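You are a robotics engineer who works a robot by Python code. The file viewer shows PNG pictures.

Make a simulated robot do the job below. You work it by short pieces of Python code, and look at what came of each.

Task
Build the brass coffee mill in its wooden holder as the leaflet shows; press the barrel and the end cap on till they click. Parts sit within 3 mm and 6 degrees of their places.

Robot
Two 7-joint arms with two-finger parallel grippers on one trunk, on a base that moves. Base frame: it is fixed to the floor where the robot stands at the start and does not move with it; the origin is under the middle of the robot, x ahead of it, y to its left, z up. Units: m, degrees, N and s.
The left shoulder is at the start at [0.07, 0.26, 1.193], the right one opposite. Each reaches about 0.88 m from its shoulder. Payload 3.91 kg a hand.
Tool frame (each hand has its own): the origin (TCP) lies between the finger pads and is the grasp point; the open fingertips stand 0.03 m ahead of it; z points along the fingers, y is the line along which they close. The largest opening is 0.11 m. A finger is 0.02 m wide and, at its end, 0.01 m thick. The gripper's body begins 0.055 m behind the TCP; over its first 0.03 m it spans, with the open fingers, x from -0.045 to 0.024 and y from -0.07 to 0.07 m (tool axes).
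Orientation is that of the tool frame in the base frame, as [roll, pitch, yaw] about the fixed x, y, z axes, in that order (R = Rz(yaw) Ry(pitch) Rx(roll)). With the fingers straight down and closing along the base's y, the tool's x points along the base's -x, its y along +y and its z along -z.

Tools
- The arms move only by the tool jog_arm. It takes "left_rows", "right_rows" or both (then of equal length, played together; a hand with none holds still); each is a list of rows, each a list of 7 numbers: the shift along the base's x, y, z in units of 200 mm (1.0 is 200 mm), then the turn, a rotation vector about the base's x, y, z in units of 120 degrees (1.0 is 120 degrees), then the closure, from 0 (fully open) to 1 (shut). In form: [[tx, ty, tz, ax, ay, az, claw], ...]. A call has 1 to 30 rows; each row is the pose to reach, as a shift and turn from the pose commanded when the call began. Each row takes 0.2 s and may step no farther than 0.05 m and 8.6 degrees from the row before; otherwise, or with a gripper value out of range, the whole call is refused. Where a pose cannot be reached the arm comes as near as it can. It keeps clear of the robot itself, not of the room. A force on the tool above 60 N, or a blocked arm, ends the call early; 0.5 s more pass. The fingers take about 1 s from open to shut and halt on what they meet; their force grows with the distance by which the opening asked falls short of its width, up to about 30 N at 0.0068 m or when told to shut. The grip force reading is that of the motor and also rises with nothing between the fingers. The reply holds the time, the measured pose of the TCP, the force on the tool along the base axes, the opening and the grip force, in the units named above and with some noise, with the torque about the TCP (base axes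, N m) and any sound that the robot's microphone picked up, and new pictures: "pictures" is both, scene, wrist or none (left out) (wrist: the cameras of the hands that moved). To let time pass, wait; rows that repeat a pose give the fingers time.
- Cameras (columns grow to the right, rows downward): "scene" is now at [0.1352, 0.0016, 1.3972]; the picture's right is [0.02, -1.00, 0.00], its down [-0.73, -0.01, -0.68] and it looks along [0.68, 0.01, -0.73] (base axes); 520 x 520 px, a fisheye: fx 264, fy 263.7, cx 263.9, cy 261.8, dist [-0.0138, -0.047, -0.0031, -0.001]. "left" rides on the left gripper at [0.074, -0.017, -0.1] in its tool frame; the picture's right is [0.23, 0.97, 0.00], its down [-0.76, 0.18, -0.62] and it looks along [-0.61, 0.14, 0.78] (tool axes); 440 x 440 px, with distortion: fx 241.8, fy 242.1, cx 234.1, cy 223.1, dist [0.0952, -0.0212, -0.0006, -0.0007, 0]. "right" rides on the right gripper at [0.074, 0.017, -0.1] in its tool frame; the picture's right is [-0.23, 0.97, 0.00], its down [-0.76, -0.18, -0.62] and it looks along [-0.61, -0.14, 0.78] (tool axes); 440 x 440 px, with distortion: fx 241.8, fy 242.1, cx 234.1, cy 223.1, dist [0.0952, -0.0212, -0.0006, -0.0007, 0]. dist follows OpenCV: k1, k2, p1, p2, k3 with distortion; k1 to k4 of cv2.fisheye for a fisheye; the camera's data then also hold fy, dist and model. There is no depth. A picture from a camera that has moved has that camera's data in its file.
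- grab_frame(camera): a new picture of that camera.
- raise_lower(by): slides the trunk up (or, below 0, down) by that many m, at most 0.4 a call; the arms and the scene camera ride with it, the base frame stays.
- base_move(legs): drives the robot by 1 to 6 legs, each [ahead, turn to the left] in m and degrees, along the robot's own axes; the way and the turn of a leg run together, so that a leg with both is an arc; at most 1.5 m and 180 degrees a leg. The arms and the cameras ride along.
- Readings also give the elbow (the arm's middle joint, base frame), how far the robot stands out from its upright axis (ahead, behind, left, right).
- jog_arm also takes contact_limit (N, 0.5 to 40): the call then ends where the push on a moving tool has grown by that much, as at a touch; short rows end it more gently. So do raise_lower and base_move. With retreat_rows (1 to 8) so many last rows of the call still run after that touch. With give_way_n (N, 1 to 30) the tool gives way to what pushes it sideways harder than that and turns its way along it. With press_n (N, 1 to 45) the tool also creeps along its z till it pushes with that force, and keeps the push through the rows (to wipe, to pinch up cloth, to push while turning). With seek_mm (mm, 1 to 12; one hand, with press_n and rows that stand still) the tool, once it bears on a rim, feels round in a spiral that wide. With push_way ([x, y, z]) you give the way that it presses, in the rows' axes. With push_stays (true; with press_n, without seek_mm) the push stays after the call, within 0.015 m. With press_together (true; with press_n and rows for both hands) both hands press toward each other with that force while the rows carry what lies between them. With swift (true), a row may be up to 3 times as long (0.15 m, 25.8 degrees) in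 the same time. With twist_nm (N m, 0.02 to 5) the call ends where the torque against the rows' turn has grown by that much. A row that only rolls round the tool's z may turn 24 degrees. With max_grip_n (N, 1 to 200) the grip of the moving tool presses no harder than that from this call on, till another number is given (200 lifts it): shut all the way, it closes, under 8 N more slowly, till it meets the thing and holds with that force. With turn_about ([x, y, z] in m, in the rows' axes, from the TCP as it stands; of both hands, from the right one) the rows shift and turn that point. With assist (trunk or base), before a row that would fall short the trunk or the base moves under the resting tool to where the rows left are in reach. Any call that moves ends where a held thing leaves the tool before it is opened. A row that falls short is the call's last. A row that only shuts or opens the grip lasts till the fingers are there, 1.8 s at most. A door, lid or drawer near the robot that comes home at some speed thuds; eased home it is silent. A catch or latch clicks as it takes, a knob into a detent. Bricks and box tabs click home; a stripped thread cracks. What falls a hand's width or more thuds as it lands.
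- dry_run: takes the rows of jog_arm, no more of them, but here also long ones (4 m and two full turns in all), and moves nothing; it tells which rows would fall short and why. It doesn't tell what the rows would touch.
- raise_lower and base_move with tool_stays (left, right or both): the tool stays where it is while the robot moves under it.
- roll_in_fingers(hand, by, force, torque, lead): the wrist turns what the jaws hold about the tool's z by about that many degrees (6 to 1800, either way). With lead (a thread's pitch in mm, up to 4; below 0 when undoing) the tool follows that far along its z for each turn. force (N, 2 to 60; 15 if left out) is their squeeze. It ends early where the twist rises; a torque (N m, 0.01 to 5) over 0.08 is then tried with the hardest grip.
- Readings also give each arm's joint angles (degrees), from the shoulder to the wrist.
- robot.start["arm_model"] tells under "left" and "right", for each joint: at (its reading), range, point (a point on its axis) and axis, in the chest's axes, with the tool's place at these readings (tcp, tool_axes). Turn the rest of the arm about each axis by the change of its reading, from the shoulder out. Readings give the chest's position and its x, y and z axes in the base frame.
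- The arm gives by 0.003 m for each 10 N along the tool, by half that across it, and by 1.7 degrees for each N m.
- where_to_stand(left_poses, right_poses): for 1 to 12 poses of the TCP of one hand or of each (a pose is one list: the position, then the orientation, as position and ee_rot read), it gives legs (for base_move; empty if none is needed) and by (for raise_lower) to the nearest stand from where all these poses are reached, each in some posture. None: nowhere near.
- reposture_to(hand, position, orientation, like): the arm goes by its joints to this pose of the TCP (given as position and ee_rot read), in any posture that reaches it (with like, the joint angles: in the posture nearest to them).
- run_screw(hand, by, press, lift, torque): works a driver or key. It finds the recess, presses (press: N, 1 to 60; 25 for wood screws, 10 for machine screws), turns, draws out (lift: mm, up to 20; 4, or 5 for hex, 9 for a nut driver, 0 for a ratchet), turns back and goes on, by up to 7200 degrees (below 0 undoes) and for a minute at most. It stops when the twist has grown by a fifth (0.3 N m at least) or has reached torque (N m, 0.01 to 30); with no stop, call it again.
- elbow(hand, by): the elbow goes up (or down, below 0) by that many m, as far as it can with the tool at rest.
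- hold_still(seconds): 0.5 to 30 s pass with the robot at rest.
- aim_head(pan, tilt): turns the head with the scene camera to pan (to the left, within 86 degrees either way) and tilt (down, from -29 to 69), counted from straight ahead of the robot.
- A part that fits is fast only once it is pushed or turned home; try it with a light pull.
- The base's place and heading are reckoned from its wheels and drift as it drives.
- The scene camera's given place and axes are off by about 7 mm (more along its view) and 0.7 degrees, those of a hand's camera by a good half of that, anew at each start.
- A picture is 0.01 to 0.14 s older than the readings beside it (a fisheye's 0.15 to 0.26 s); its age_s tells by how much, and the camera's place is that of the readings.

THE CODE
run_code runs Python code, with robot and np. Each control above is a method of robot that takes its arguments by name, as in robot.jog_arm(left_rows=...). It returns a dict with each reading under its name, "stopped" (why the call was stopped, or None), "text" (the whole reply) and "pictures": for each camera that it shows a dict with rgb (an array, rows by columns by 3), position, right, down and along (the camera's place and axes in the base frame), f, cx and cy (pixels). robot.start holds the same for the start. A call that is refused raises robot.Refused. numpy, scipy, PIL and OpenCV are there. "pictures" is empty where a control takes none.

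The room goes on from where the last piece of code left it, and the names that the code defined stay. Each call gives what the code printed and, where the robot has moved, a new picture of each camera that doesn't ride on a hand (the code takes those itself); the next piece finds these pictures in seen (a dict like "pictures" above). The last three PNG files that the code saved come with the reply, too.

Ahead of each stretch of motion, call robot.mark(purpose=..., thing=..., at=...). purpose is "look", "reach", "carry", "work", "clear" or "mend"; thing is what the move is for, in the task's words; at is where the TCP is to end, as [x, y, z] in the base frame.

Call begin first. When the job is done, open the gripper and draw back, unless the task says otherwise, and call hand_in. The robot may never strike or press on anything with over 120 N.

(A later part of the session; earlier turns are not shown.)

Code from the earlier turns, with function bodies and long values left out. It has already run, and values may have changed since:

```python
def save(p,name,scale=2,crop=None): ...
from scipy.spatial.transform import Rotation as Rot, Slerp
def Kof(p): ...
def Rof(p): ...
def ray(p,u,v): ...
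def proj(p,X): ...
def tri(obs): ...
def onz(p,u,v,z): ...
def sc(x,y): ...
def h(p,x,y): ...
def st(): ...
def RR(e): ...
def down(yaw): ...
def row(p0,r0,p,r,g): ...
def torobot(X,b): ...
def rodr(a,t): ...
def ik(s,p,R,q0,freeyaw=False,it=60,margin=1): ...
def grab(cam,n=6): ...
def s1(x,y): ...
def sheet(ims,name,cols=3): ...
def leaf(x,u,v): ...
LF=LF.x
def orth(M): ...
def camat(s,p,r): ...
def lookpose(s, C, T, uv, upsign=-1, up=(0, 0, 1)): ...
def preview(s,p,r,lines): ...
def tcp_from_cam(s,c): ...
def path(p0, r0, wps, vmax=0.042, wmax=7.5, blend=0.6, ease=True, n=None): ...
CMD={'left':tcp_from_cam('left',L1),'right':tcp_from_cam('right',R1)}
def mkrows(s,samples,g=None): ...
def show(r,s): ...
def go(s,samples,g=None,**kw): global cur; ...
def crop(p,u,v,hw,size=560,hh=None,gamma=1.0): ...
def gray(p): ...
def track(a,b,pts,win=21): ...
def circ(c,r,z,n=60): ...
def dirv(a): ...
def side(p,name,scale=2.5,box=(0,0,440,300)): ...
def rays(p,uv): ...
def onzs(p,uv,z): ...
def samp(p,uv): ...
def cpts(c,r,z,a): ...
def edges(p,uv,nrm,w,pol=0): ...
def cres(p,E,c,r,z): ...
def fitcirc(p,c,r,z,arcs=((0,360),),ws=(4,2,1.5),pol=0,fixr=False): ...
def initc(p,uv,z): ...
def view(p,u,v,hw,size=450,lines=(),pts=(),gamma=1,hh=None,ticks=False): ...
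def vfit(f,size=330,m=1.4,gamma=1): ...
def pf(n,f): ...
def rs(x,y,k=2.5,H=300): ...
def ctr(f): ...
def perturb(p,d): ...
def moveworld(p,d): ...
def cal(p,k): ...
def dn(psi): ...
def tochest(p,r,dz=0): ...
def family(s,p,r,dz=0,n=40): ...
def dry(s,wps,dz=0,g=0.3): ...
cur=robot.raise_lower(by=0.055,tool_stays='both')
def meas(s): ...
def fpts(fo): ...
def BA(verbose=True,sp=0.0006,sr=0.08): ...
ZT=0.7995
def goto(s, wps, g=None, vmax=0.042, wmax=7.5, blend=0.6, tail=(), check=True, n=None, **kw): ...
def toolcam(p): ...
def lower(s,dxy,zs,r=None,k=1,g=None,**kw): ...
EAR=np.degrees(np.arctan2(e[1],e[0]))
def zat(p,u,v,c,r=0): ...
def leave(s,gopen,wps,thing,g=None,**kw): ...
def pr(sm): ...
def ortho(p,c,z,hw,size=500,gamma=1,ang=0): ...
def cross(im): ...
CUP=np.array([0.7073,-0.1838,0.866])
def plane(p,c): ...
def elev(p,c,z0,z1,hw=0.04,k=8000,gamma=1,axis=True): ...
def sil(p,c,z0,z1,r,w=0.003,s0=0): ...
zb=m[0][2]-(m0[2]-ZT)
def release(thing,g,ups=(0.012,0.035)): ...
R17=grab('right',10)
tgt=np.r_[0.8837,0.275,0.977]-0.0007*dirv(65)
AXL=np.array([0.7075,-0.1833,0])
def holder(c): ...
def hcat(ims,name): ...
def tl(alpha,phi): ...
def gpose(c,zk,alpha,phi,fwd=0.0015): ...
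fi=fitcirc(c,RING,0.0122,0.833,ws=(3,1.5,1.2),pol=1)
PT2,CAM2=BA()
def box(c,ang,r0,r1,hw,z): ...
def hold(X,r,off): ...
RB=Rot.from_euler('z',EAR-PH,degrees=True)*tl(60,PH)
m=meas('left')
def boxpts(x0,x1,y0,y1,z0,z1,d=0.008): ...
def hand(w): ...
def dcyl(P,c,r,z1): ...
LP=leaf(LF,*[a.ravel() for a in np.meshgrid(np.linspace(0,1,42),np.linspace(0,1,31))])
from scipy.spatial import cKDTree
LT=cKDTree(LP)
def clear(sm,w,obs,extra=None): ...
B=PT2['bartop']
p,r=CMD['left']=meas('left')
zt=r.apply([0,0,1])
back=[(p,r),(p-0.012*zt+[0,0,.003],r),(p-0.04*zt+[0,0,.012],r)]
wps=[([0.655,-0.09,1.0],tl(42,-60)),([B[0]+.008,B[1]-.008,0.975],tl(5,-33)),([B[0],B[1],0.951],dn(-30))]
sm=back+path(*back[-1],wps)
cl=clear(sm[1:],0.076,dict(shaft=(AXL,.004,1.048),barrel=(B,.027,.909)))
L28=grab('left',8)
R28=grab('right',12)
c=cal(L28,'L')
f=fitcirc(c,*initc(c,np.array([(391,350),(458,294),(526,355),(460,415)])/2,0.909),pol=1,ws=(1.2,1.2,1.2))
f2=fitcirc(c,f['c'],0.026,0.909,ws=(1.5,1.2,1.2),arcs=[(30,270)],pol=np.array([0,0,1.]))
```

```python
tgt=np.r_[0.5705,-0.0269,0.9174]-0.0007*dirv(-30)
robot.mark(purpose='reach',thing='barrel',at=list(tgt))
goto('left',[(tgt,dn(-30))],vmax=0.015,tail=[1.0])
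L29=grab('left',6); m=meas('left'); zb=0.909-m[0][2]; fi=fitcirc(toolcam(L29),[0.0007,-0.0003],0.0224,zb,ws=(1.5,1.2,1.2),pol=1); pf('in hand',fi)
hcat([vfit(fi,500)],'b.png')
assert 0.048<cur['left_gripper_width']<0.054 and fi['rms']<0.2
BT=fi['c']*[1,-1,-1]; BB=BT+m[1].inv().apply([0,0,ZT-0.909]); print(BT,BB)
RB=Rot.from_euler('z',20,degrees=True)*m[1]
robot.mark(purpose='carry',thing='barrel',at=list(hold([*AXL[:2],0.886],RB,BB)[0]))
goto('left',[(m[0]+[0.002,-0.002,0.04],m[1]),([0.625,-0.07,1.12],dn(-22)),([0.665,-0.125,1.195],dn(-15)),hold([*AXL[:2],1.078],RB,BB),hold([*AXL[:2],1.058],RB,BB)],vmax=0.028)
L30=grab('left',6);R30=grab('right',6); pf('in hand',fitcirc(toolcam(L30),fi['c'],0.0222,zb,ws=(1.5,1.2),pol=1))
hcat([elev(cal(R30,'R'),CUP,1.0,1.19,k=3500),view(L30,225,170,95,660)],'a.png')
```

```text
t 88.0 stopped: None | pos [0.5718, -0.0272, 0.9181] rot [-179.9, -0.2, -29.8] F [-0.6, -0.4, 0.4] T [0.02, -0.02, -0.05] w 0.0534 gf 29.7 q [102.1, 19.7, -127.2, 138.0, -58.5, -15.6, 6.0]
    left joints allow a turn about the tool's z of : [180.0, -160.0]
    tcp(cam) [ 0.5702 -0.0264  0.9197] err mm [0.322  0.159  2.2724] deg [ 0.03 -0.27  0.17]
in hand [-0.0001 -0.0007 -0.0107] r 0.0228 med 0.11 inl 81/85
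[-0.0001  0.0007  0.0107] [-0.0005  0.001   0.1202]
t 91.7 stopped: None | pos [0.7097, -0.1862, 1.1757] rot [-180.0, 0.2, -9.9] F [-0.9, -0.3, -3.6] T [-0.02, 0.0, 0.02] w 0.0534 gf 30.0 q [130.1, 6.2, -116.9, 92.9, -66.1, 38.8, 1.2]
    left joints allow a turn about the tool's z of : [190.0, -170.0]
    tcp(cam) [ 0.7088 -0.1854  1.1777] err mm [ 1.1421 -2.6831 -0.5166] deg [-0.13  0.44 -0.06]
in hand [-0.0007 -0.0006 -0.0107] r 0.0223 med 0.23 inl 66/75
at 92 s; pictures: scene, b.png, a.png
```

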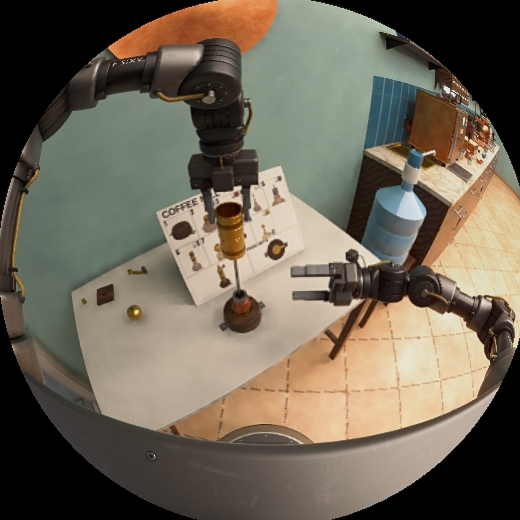

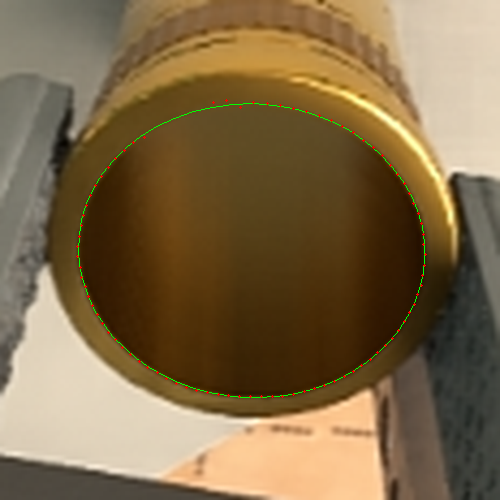

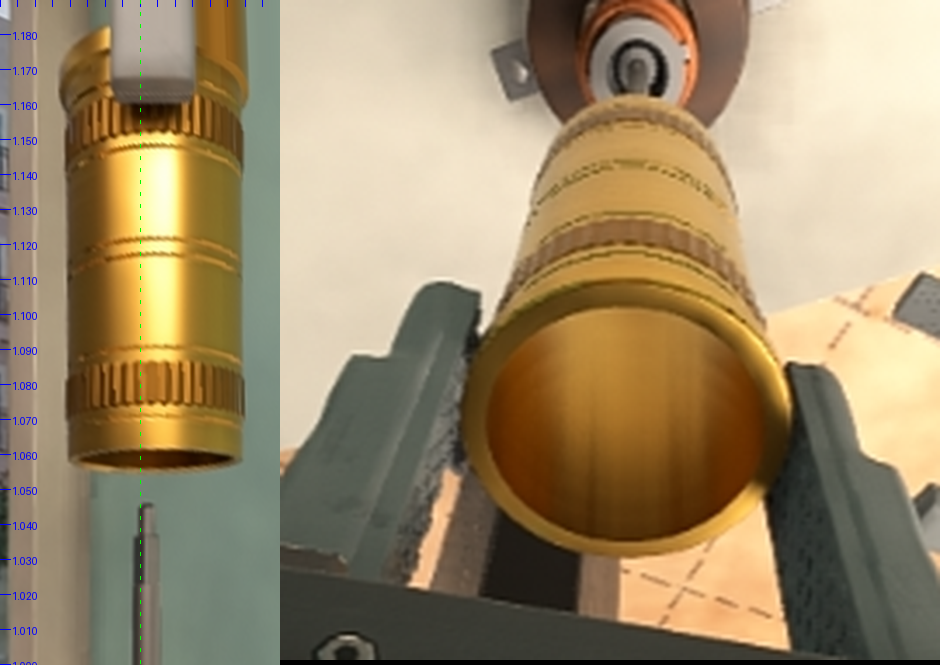

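```python
cr=cal(R30,'R'); print('lo',sil(cr,CUP,1.06,1.066,0.025,s0=0.004),'mid',sil(cr,CUP,1.09,1.105,0.025,s0=0.004),'hi',sil(cr,CUP,1.118,1.135,0.025,s0=0.004),'carrier',sil(cr,CUP,0.869,0.883,0.025,s0=0.0017))
goto('left',[hold([AXL[0]-0.0002,AXL[1]-0.0012,0.911],RB,BB)],vmax=0.022)
L31=grab('left',10);R31=grab('right',10); c=cal(L31,'L'); cr=cal(R31,'R'); m=meas('left'); X=m[0]+m[1].apply(BB); z=X[2]; print(X,m[0]+m[1].apply(BT))
print('lo',sil(cr,CUP,z+.003,z+.009,0.025,s0=0.002),'mid',sil(cr,CUP,z+.032,z+.048,0.025,s0=0.002),'hi',sil(cr,CUP,z+.06,z+.078,0.025,s0=0.002),'carrier',sil(cr,CUP,0.869,0.883,0.025,s0=0.0017))
hh=holder(c); k=fitcirc(c,AXL,0.025,0.886,arcs=[(-75,60)],ws=(2,1.2,1.2),fixr=True); pf('carrier shoulder',k)
print('barrel L',[sil(c,AXL,z+a,z+b,0.026) for a,b in((.035,.05),(.06,.078))],plane(c,AXL))
hcat([elev(cr,CUP,0.86,1.03,k=4200),view(c,228,120,65,714,[circ(q['c'],0.025 if q is k else q['r'],q['c'][2]) for q in (hh,k)]+[circ(X,.025,z)])],'a.png')
```

```text
lo [ 4.15 24.9 ] mid [ 4.08 24.98] hi [ 3.93 25.02] carrier [ 1.05 24.85]
t 93.7 stopped: None | pos [0.7062, -0.1817, 1.0307] rot [179.9, -0.2, -9.9] F [0.2, -0.6, -3.8] T [0.02, -0.02, 0.0] w 0.0534 gf 29.7 q [115.1, 6.5, -120.9, 99.2, -58.8, 20.1, 7.3]
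    left joints allow a turn about the tool's z of : [190.0, -170.0]
    tcp(cam) [ 0.7062 -0.1798  1.0313] err mm [-1.2845  4.0869  0.1279] deg [-0.2  -0.06 -0.06]
[ 0.7061 -0.1808  0.9111] [ 0.706  -0.1805  1.0206]
lo [ 1.75 24.45] mid [ 1.53 24.82] hi [ 1.25 24.75] carrier [ 1.23 24.93]
holder [ 0.7067 -0.1827  0.838 ] r 0.0500 med 0.19 inl 45/49
carrier shoulder [ 0.7073 -0.1834  0.886 ] r 0.0250 med 0.10 inl 33/34
barrel L [array([ 2.68, 26.08]), array([ 2.35, 25.9 ])] (array([-0.0545,  0.9985,  0.    ]), array([-0.9985, -0.0545,  0.    ]))
at 94 s; pictures: scene, a.png
```

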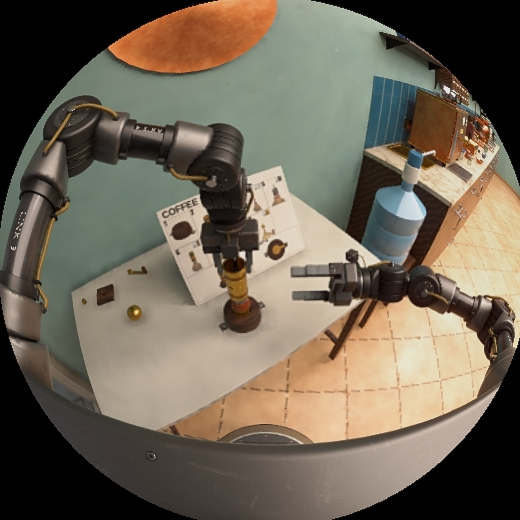

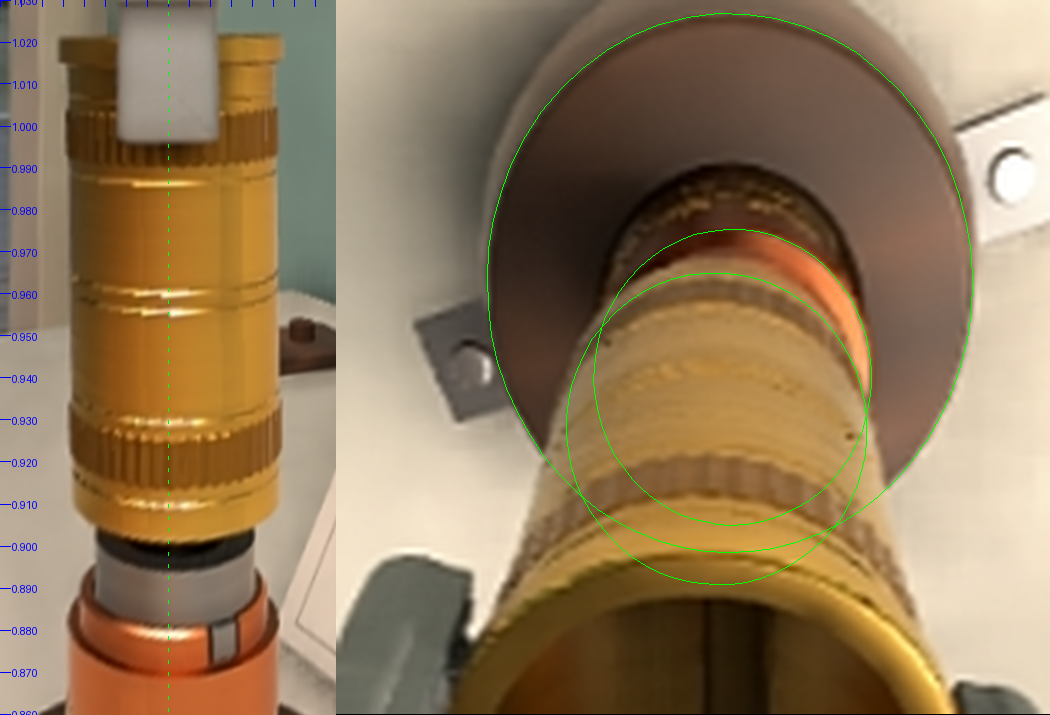

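```python
lower('left',(-0.0009,-0.0026),[1.029,1.024,1.019,1.0175])
def barrel_off():
    L=grab('left',10);R=grab('right',10); c=cal(L,'L'); cr=cal(R,'R'); m=meas('left'); X=m[0]+m[1].apply(BB); z=X[2]; print(X,m[0]+m[1].apply(BT))
    print('lo',sil(cr,CUP,z+.003,z+.009,0.025,s0=0.002),'mid',sil(cr,CUP,z+.032,z+.048,0.025,s0=0.002),'hi',sil(cr,CUP,z+.06,z+.078,0.025,s0=0.002),'carrier',sil(cr,CUP,0.869,0.883,0.025,s0=0.0017))
    hh=holder(c); k=fitcirc(c,AXL,0.025,0.866,arcs=[(-75,60)],ws=(1.5,1.2,1.2),fixr=True); pf('cup top',k)
    print('barrel L',[sil(c,AXL,z+a,z+b,0.026) for a,b in((.035,.05),(.06,.078))])
    pf('in hand',fitcirc(toolcam(L),fi['c'],0.0228,zb,ws=(1.2,1.2),pol=1))
    hcat([elev(cr,CUP,0.85,1.07,k=3600),view(c,228,140,85,790,[circ(q['c'],0.025 if q is k else q['r'],q['c'][2]) for q in (hh,k)])],'a.png'); return L,R
L32,R32=barrel_off()
```

```text
t 94.8 stopped: None | pos [0.706, -0.1842, 1.0171] rot [180.0, -0.2, -9.9] F [0.4, 0.2, -4.1] T [-0.02, -0.04, 0.04] w 0.0534 gf 29.4 q [113.5, 5.9, -121.2, 98.7, -58.4, 18.7, 7.4]
    left joints allow a turn about the tool's z of : [190.0, -170.0]
    tcp(cam) [ 0.7047 -0.1832  1.0183] err mm [-0.5743 -0.7622  0.7568] deg [0.07 0.04 0.06]
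[ 0.7046 -0.1841  0.8981] [ 0.7045 -0.1838  1.0076]
lo [ 1.45 25.1 ] mid [ 0.93 25.12] hi [ 0.7 25.2] carrier [ 1.25 24.95]
holder [ 0.706  -0.1829  0.838 ] r 0.0501 med 0.11 inl 45/49
cup top [ 0.7079 -0.1825  0.866 ] r 0.0250 med 0.31 inl 28/34
barrel L [array([ 0.98, 24.42]), array([-0.42, 26.22])]
in hand [-0.0001 -0.0007 -0.0107] r 0.0227 med 0.10 inl 86/90
at 95 s; pictures: scene, a.png
```

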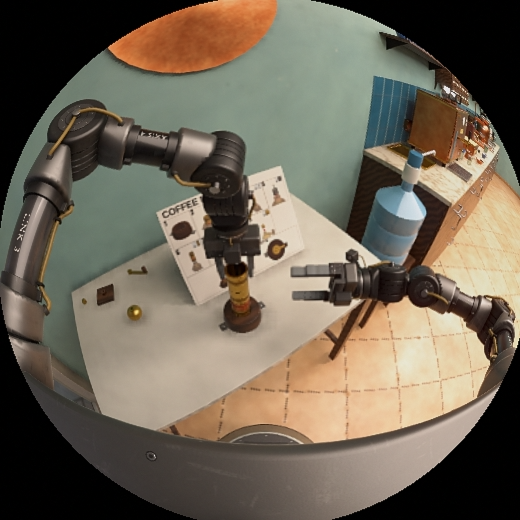

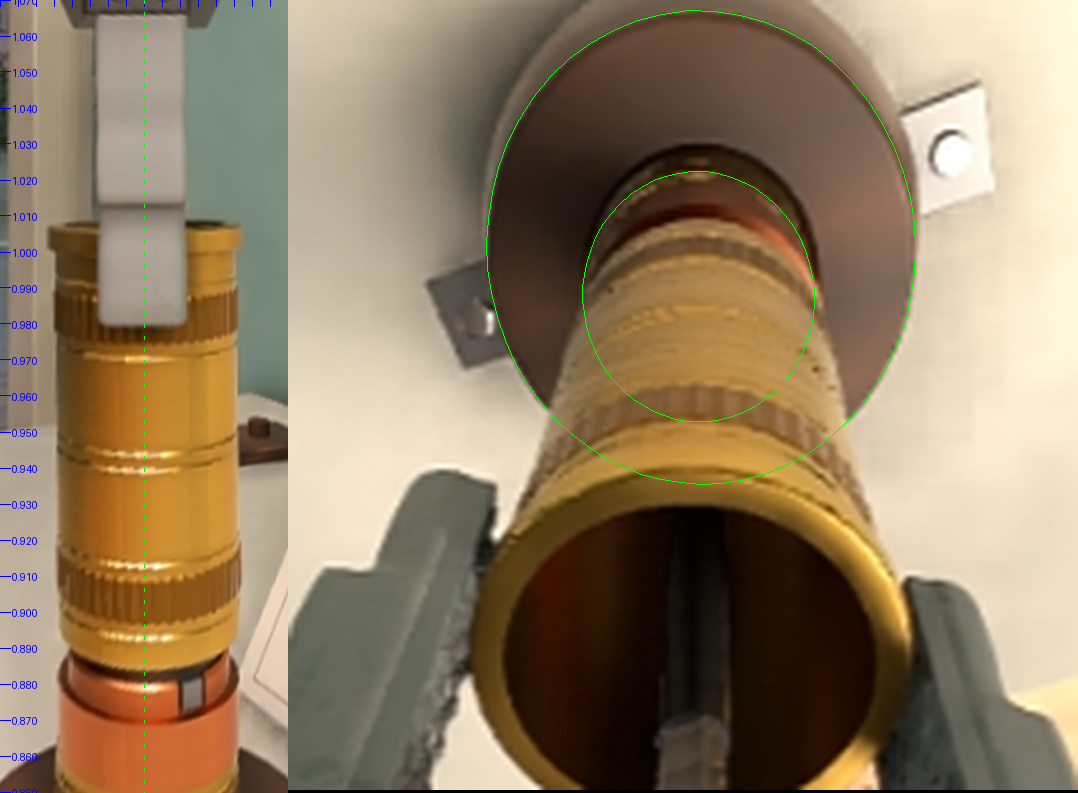

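```python
r=Rot.from_rotvec(0.3*dirv(80),degrees=True)*meas('left')[1]
lower('left',(0.0005,-0.0001),np.arange(1.0165,1.001,-0.0015),r,contact_limit=9)
L33,R33=barrel_off()
```

```text
t 97.3 stopped: stopped in row 10 (left hand): the force on the tool changed by as much as was asked; the commanded pose now lies on the row's line, as far along as the tool got | pos [0.7065, -0.1836, 1.005] rot [180.0, -0.2, -9.9] F [-0.6, 0.1, -3.7] T [0.05, 0.05, 0.01] w 0.0534 gf 30.2 q [112.2, 5.7, -121.6, 98.2, -58.2, 17.6, 7.2]
    left joints allow a turn about the tool's z of : [190.0, -170.0]
    stopped in row 10 (left hand) : the force on the tool changed by as much as was asked; the commanded pose now lies on the row's line, as far along as the tool got
    tcp(cam) [ 0.7055 -0.1843  1.0059] err mm [ 0.2795 -1.0344  4.353 ] deg [-0.14 -0.23 -0.02]
[ 0.7052 -0.1854  0.8857] [ 0.7053 -0.185   0.9952]
lo [ 1.  24.8] mid [ 0.83 24.78] hi [ 0.88 25.12] carrier [ 1.23 24.93]
holder [ 0.7068 -0.1843  0.838 ] r 0.0498 med 0.11 inl 46/49
cup top [ 0.7086 -0.1838  0.866 ] r 0.0250 med 0.21 inl 32/34
barrel L [array([-1.3 , 25.55]), array([-1.75, 26.55])]
in hand [-0.0001 -0.0007 -0.0107] r 0.0227 med 0.10 inl 86/89
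at 97 s; pictures: scene, a.png
```

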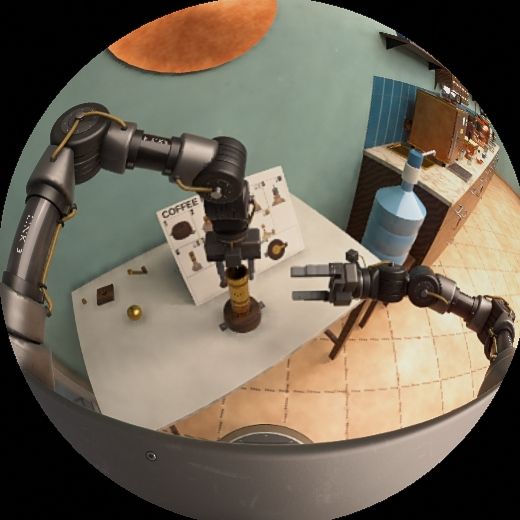

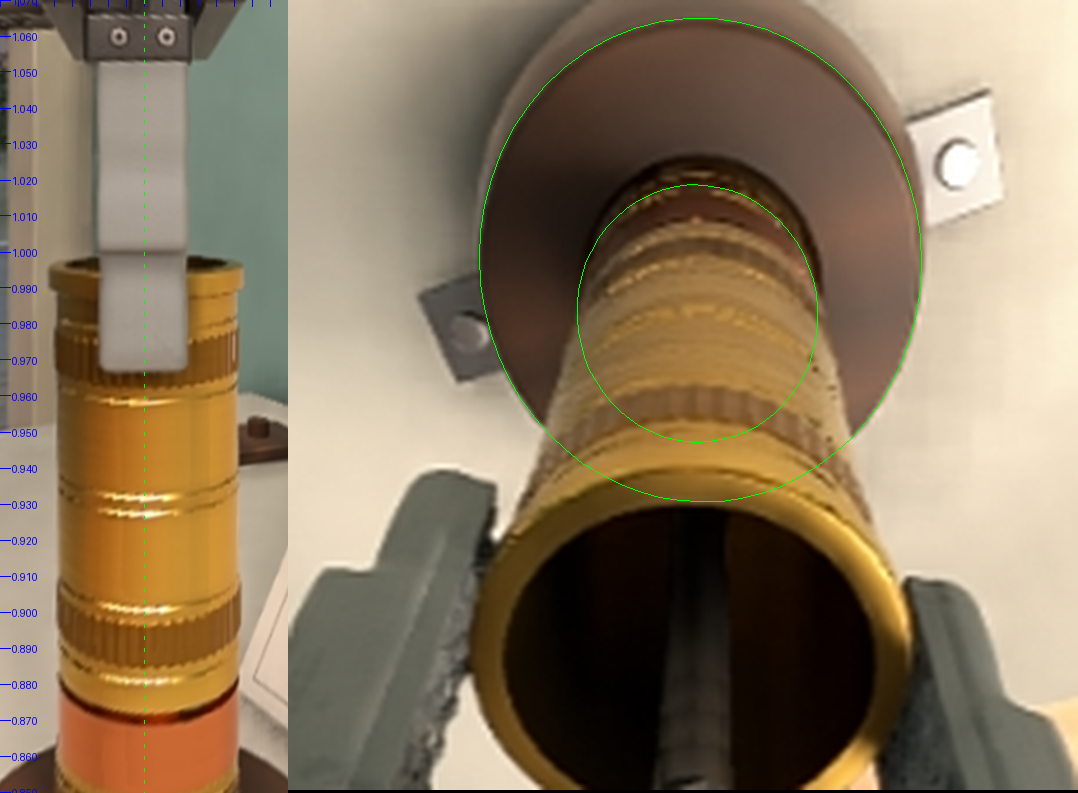

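```python
p=meas('left')[0]
robot.mark(purpose='work',thing='barrel',at=list(p-[0,0,0.002]))
lower('left',(0.0002,0.0006),p[2]-np.arange(1,9)*0.00125,contact_limit=32)
print([l for l in cur['text'].split('\n') if not l.startswith(('left_','right_','chest'))])
L34,R34=barrel_off()
```

```text
t 99.3 stopped: None | pos [0.7072, -0.1846, 1.0029] rot [-179.9, -0.5, -9.8] F [1.0, 0.3, 12.0] T [0.08, 0.02, 0.0] w 0.0534 gf 29.9 q [111.7, 5.6, -121.7, 97.8, -58.2, 17.2, 7.0]
    left joints allow a turn about the tool's z of : [190.0, -170.0]
    heard : snap
    tcp(cam) [ 0.7065 -0.1831  1.0028] err mm [0.8031 0.5839 6.9537] deg [-0.08 -0.34 -0.02]
['t: 99.3', "left joints allow a turn about the tool's z of: [190.0, -170.0]", 'trunk travel left (down, up): [-0.758, 0.182]', 'robot x, y, heading: [0.1908, -0.1111, -15.7]', 'stands out: [0.613, 0.284, 0.338, 0.597]', 'head pan, tilt: [1.0, 47.2]', 'heard: snap']
[ 0.7069 -0.1844  0.8826] [ 0.7064 -0.1838  0.9921]
lo [ 2.3  24.75] mid [ 2.18 24.78] hi [ 2.5 25.1] carrier [ 2.08 24.93]
holder [ 0.7073 -0.1832  0.838 ] r 0.0498 med 0.11 inl 46/49
cup top [ 0.7085 -0.1838  0.866 ] r 0.0250 med 0.36 inl 29/34
barrel L [array([-0.02, 25.88]), array([-0.45, 27.  ])]
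in hand [-0.0001 -0.0007 -0.0107] r 0.0228 med 0.10 inl 85/89
at 99 s; pictures: scene, a.png
```

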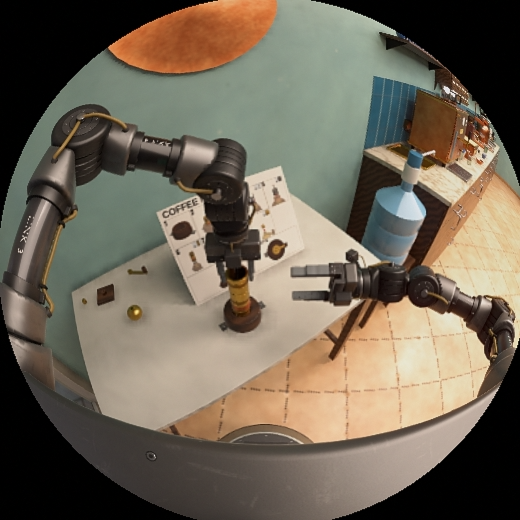

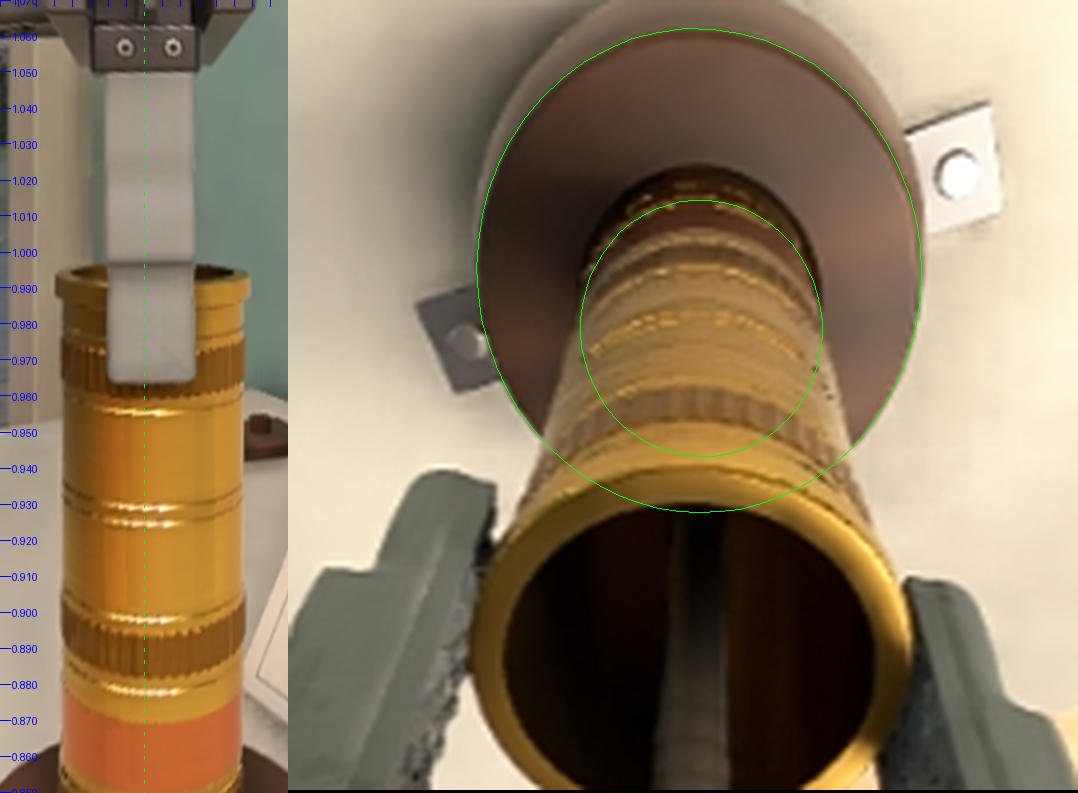

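```python
p=meas('left')[0]
robot.mark(purpose='work',thing='barrel',at=list(p+[0,0,0.002]))
lower('left',(0,0),p[2]+np.array([0.004,0.007,0.009,0.011,0.011]))
L35=grab('left',4);R35=grab('right',8)
hcat([elev(cal(R,'R'),CUP,0.84,0.92,0.03,k=7000) for R in (R33,R34,R35)],'a.png')
```

```text
t 100.5 stopped: None | pos [0.7068, -0.1855, 1.0048] rot [-180.0, -0.3, -10.0] F [-0.9, 0.2, -8.8] T [0.01, 0.0, 0.0] w 0.0534 gf 29.6 q [112.1, 5.7, -121.4, 98.1, -58.5, 17.6, 7.1]
    left joints allow a turn about the tool's z of : [190.0, -170.0]
    tcp(cam) [ 0.7068 -0.1837  1.005 ] err mm [ 0.2864 -0.5657 -8.8093] deg [ 0.23  0.23 -0.02]
at 101 s; pictures: scene, a.png
```

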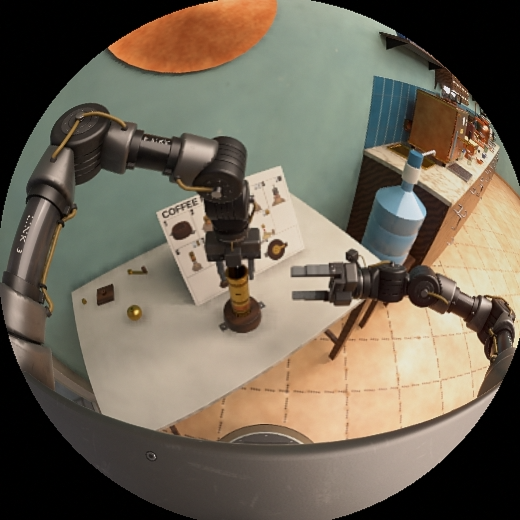

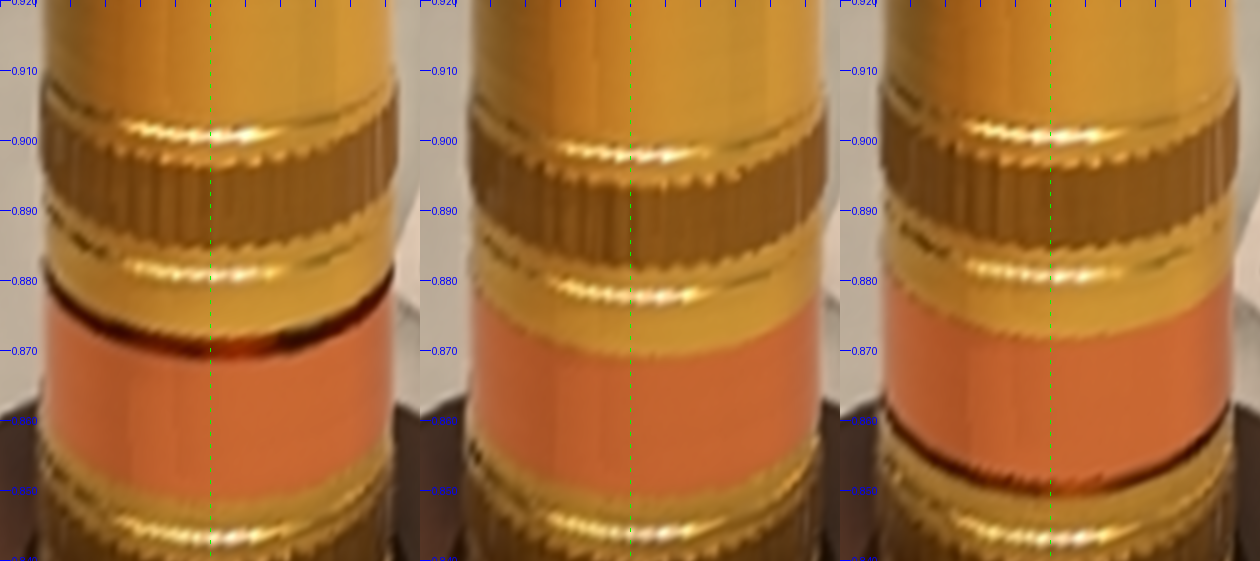

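```python
D=PT2['domehole']; cr=cal(R17,'R')
im=elev(cr,D,0.79,0.845,0.035,9000)
p=meas('left')[0]
robot.mark(purpose='work',thing='barrel',at=list(p-[0,0,0.0025]))
lower('left',(0,0),p[2]-np.array([0.002,0.004,0.0055]))
assert cur['left_force'][2]>-6.5
release('barrel',0.3,ups=(0.015,0.05,0.088))
L36=grab('left',12)
robot.mark(purpose='reach',thing='domed lid',at=[D[0],D[1],0.836])
wps=[([0.73,-0.03,1.085],dn(15)),([D[0]-0.005,D[1]-0.01,0.93],dn(48)),([D[0],D[1],0.872],dn(50))]
cl=clear(path(*meas('left'),wps),0.077,dict(shaft=(AXL,.004,1.048),barrel=(AXL,.027,.993),stand=([.883,.274],.05,.825))); print(cl); assert min(cl.values())>0.008
goto('left',wps)
L37=grab('left',8);R37=grab('right',12)
hcat([im,view(L37,228,165,80,495)],'a.png'); side(R37,'r.png',3,(100,0,440,200)); save(L36,'l.png',4,(140,40,320,200))
```

```text
t 101.3 stopped: None | pos [0.7067, -0.1844, 1.0034] rot [179.9, -0.3, -10.0] F [-0.3, 0.2, -3.3] T [0.06, -0.04, -0.02] w 0.0534 gf 30.6 q [111.7, 5.7, -121.5, 97.9, -58.4, 17.2, 7.0]
    left joints allow a turn about the tool's z of : [190.0, -170.0]
    tcp(cam) [ 0.7065 -0.183   1.0036] err mm [-0.3539  0.7155  4.1479] deg [-0.12  0.03 -0.03]
t 103.2 stopped: None | pos [0.7054, -0.185, 1.0912] rot [180.0, -0.3, -9.9] F [-0.1, 0.0, -1.3] T [0.02, 0.03, -0.02] w 0.0765 gf 0.0 q [121.3, 6.9, -117.9, 98.5, -62.1, 27.0, 6.5]
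    left joints allow a turn about the tool's z of : [190.0, -170.0]
    tcp(cam) [ 0.7047 -0.1856  1.0931] err mm [-1.719 -2.664  1.467] deg [ 0.04 -0.1   0.1 ]
{'shaft': 0.012, 'barrel': 0.067, 'stand': 0.108, 'leaflet': 0.073, 'table': 0.042, 'right': 0.091}
t 106.0 stopped: None | pos [0.7835, 0.1492, 0.868] rot [180.0, 0.3, 50.0] F [0.1, 0.0, -0.1] T [0.01, -0.02, -0.03] w 0.0765 gf 0.0 q [94.1, 50.0, -122.8, 95.0, -60.2, 0.5, 19.9]
    left joints allow a turn about the tool's z of : [200.0, -160.0]
    tcp(cam) [0.7845 0.1485 0.8703] err mm [ 2.8449  1.4671 -1.7491] deg [-0.32  0.28  0.03]
at 106 s; pictures: scene, a.png, r.png, l.png
```

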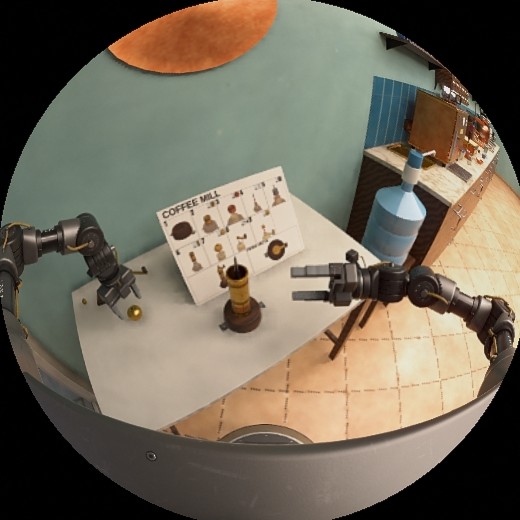

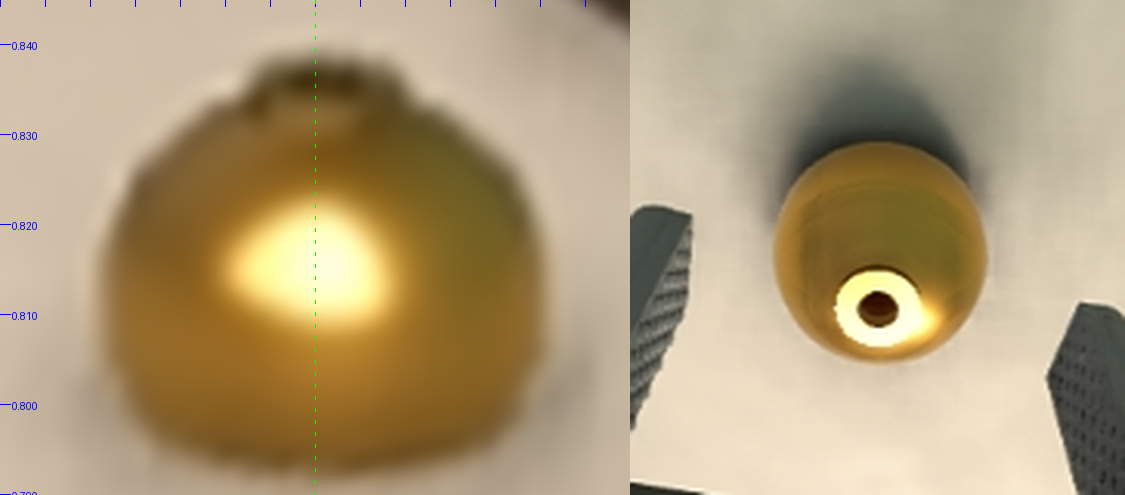

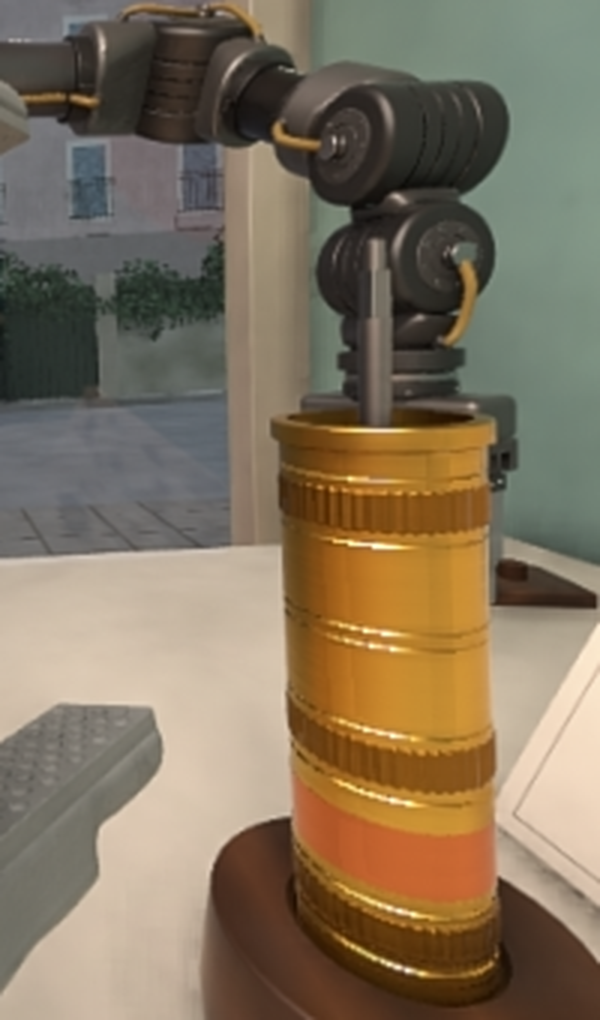

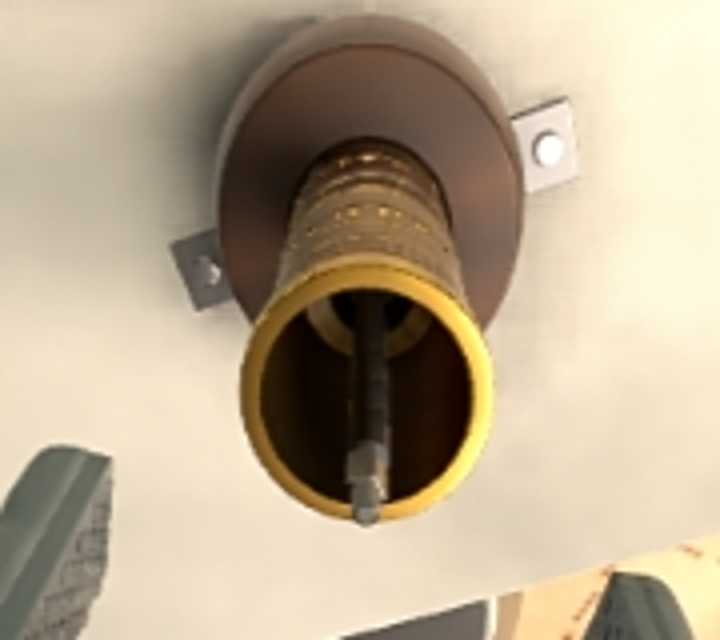

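```python
c=cal(L37,'L'); fd=fitcirc(c,onz(c,228,184.5,0.8358),0.0044,0.8358,ws=(2,1.2,1.2),pol=1); pf('lid hole',fd)
fd2=fitcirc(c,fd['c'],0.025,0.8055,arcs=[(-20,120)],ws=(2.5,1.5,1.2)); pf('lid band',fd2)
c36=cal(L36,'L'); hh=holder(c36); fb=fitcirc(c36,AXL,0.0226,0.9935,pol=1,ws=(3,1.2,1.2)); pf('barrel top',fb); ft=fitcirc(c36,onz(c36,231.3,167.7,1.0465),0.0025,1.0465,ws=(1.2,1.2),arcs=[(70,270)],fixr=True); pf('tip',ft)
cr=cal(R37,'R'); print('barrel',sil(cr,CUP,0.945,0.965,0.025,s0=0.001),sil(cr,CUP,0.9885,0.992,0.0268,s0=0.001),'carrier',sil(cr,CUP,0.869,0.883,0.025,s0=0.0017),'shaft',sil(cr,CUP,1.0,1.02,0.004,0.002,s0=0.000),'pin',sil(cr,CUP,1.039,1.045,0.0025,0.002,s0=0.000))
sheet([vfit(fd,400,3),vfit(fd2,400),vfit(fb,400),vfit(ft,400,4),elev(cr,CUP,0.985,1.055,0.035,5700),cross(ortho(c36,ft['c'],1.0372,0.008,400,ang=EAR,gamma=.7))],'a.png')
```

```text
lid hole [0.7819 0.1454 0.8358] r 0.0043 med 0.10 inl 90/90
lid band [0.7816 0.1452 0.8055] r 0.0249 med 0.10 inl 34/35
holder [ 0.7066 -0.1849  0.838 ] r 0.0501 med 0.12 inl 46/49
barrel top [ 0.7068 -0.1838  0.9935] r 0.0246 med 0.31 inl 54/84
tip [ 0.7075 -0.1867  1.0465] r 0.0025 med 0.09 inl 50/50
barrel [ 3.2  25.15] [ 2.95 27.2 ] carrier [ 2.8  24.95] shaft [-1.2  3.6] pin [-0.53  2.82]
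at 106 s; pictures: a.png
```

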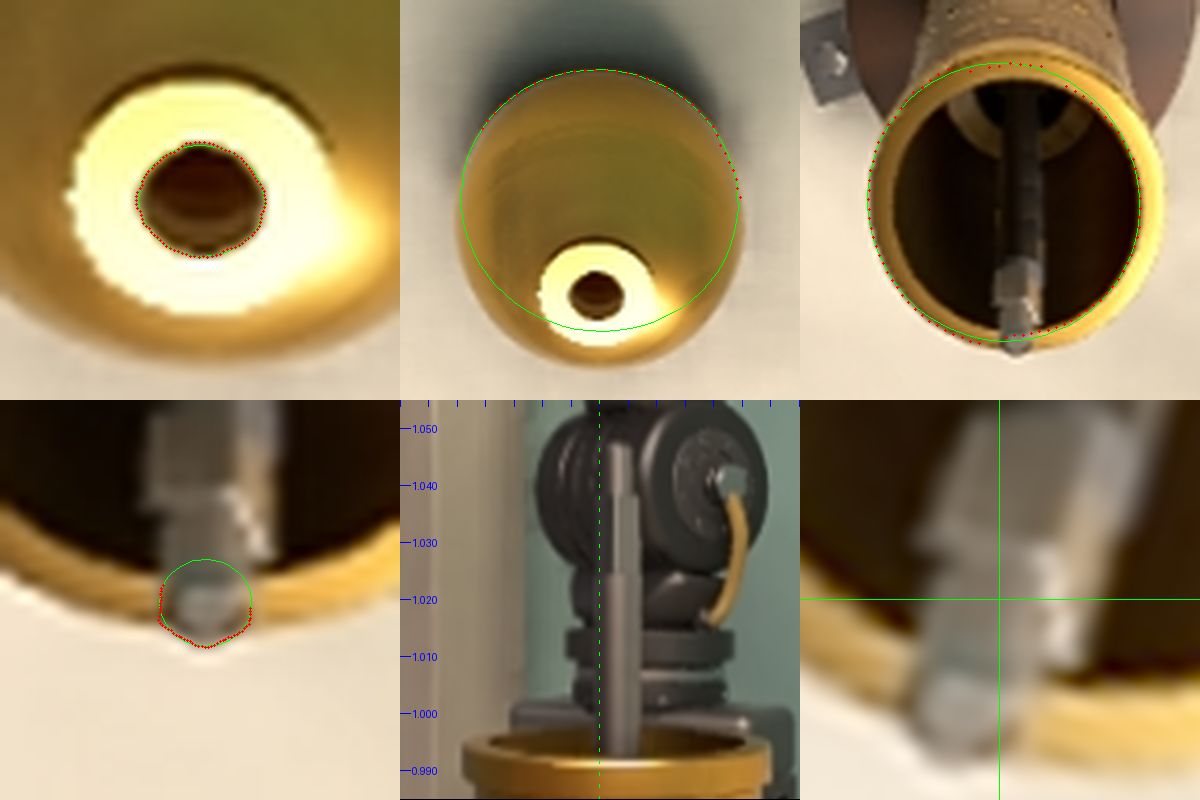

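```python
TP=np.array([0.7078,-0.1852,1.0465])
tgt=np.r_[0.7818,0.1453,0.8372]-0.0007*dirv(50)
robot.mark(purpose='reach',thing='domed lid',at=list(tgt))
goto('left',[(tgt,dn(50))],vmax=0.015,tail=[1.0])
L38=grab('left',8); m=meas('left'); zl=0.8358-m[0][2]; fl=fitcirc(toolcam(L38),[0.0007,-0.0003],0.0043,zl,ws=(3,1.5,1.2),pol=1); pf('in hand',fl)
fl2=fitcirc(toolcam(L38),fl['c'],0.025,zl-0.0303,arcs=[(-55,55)],ws=(2.5,1.5,1.2),fixr=True); pf('band',fl2)
hcat([vfit(fl,400,3),vfit(fl2,400)],'b.png')
assert 0.047<cur['left_gripper_width']<0.052 and fl['rms']<0.25
LTp=fl['c']*[1,-1,-1]; RB=Rot.from_euler('z',-60,degrees=True)*m[1]
robot.mark(purpose='carry',thing='domed lid',at=list(hold([*TP[:2],1.0235],RB,LTp)[0]))
wps=[(m[0]+[0,0,0.04],m[1]),([0.735,-0.05,1.085],dn(10)),hold([TP[0]+.003,TP[1]+0.02,1.108],RB,LTp),hold([*TP[:2],1.102],RB,LTp),hold([*TP[:2],1.088],RB,LTp)]
goto('left',wps,vmax=0.028)
L39=grab('left',10);R39=grab('right',10); pf('in hand',fitcirc(toolcam(L39),fl['c'],0.0043,zl,ws=(1.5,1.2),pol=1))
hcat([elev(cal(R39,'R'),CUP,0.98,1.11,k=5000),view(L39,228,150,95,650)],'a.png')
```

```text
t 108.1 stopped: None | pos [0.7814, 0.1459, 0.836] rot [-180.0, -0.2, 49.9] F [-1.2, -0.8, 0.4] T [-0.03, -0.02, 0.0] w 0.0494 gf 30.7 q [89.7, 48.6, -122.8, 93.0, -57.2, -2.2, 19.6]
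    left joints allow a turn about the tool's z of : [200.0, -160.0]
    tcp(cam) [0.7802 0.1463 0.8374] err mm [-1.1806  1.5093  0.1989] deg [ 0.27 -0.14 -0.03]
in hand [ 0.001  -0.0005 -0.0016] r 0.0044 med 0.10 inl 90/90
band [ 0.0003 -0.0005 -0.0319] r 0.0250 med 0.09 inl 28/28
t 112.4 stopped: None | pos [0.7076, -0.1861, 1.0875] rot [180.0, -0.2, -9.9] F [-0.2, 0.0, -1.8] T [0.01, 0.0, -0.01] w 0.0494 gf 29.9 q [116.7, 8.0, -111.4, 96.2, -70.0, 24.3, 3.5]
    left joints allow a turn about the tool's z of : [190.0, -170.0]
    tcp(cam) [ 0.7075 -0.1848  1.088 ] err mm [ 0.5934 -0.18   -1.6221] deg [0.1  0.14 0.31]
in hand [ 0.0009 -0.0004 -0.0016] r 0.0046 med 0.15 inl 75/90
at 112 s; pictures: scene, b.png, a.png
```

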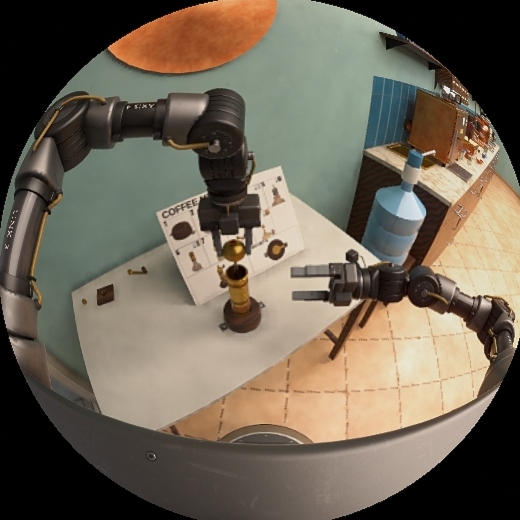

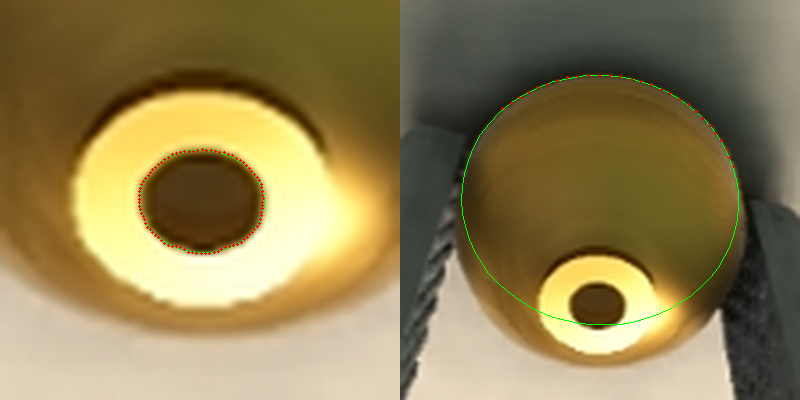

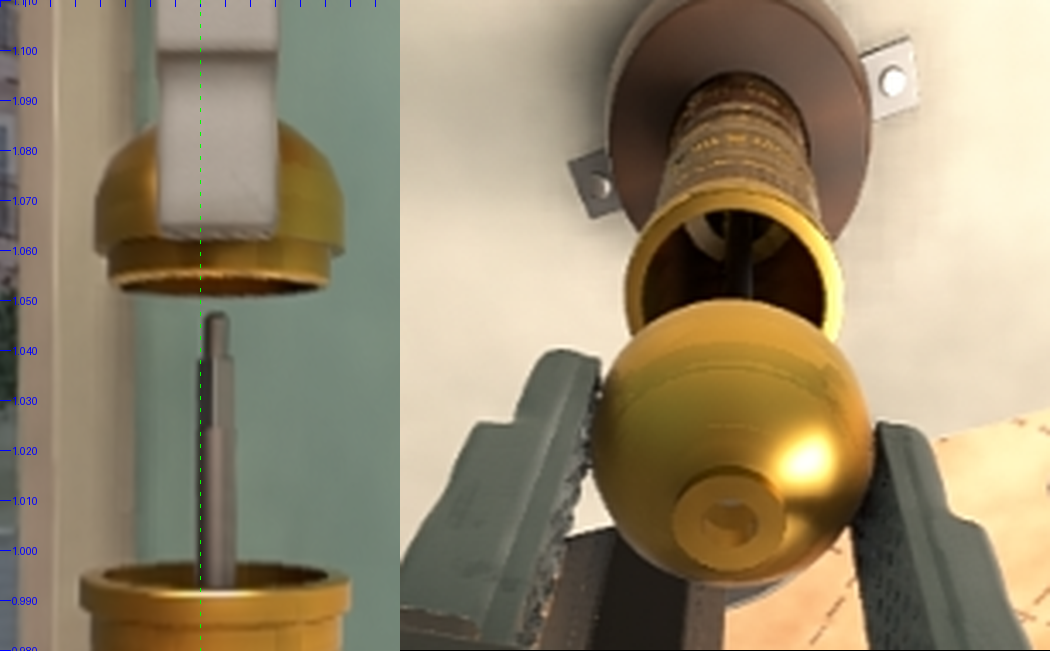

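```python
def bartop(c,arcs=[(-100,80)],c0=(0.707,-0.1848)):
    f=fitcirc(c,c0,0.0226,0.9935,arcs=arcs,pol=np.array([1,1,-1.]),ws=(2.5,1.2,1.2)); pf('barrel top',f); return f
fb36=bartop(c36); bartop(c36,[(0,360)]); DT=ft['c']-fb36['c']; print('tip - barrel top',DT)
def lid_off(L,R):
    c=cal(L,'L'); cr=cal(R,'R'); m=tcp_from_cam('left',L); fb=bartop(c); X=m[0]+m[1].apply(LTp); print('lid hole',X,'minus tip',(X-fb['c']-DT)*1e3,'minus barrel',(X-fb['c'])*1e3)
    z=X[2]+0.0025; print('lid band',sil(cr,CUP,z-.028,z-.021,0.025,s0=0.003),'spigot',sil(cr,CUP,z-.035,z-.031,0.022,0.002,s0=0.003),'barrel lip',sil(cr,CUP,0.9895,0.993,0.0268,s0=0.003),'shaft',sil(cr,CUP,1.0,min(1.02,z-.04),0.004,0.002,s0=0.003))
    return fb
fb=lid_off(L39,R39); print('pin',sil(cal(R39,'R'),CUP,1.040,1.046,0.0025,0.002,s0=0.003))
hcat([vfit(fb36,400),vfit(fb,400),elev(cal(R39,'R'),CUP+0.003*dirv(-10),1.017,1.052,0.012,k=16000,axis=False)],'a.png')
```

```text
barrel top [ 0.7069 -0.1861  0.9935] r 0.0224 med 0.03 inl 45/45
barrel top [ 0.7068 -0.1861  0.9935] r 0.0225 med 0.09 inl 88/90
tip - barrel top [ 0.0007 -0.0005  0.053 ]
barrel top [ 0.7077 -0.1842  0.9935] r 0.0223 med 0.10 inl 45/45
lid hole [ 0.7084 -0.1854  1.0864] minus tip [-0.0344 -0.6062 39.8746] minus barrel [ 0.6468 -1.1451 92.8746]
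lid band [ 3.75 24.95] spigot [ 3.7 22.3] barrel lip [ 2.95 27.2 ] shaft [3.25 3.95]
pin [3.25 2.65]
at 112 s; pictures: a.png
```

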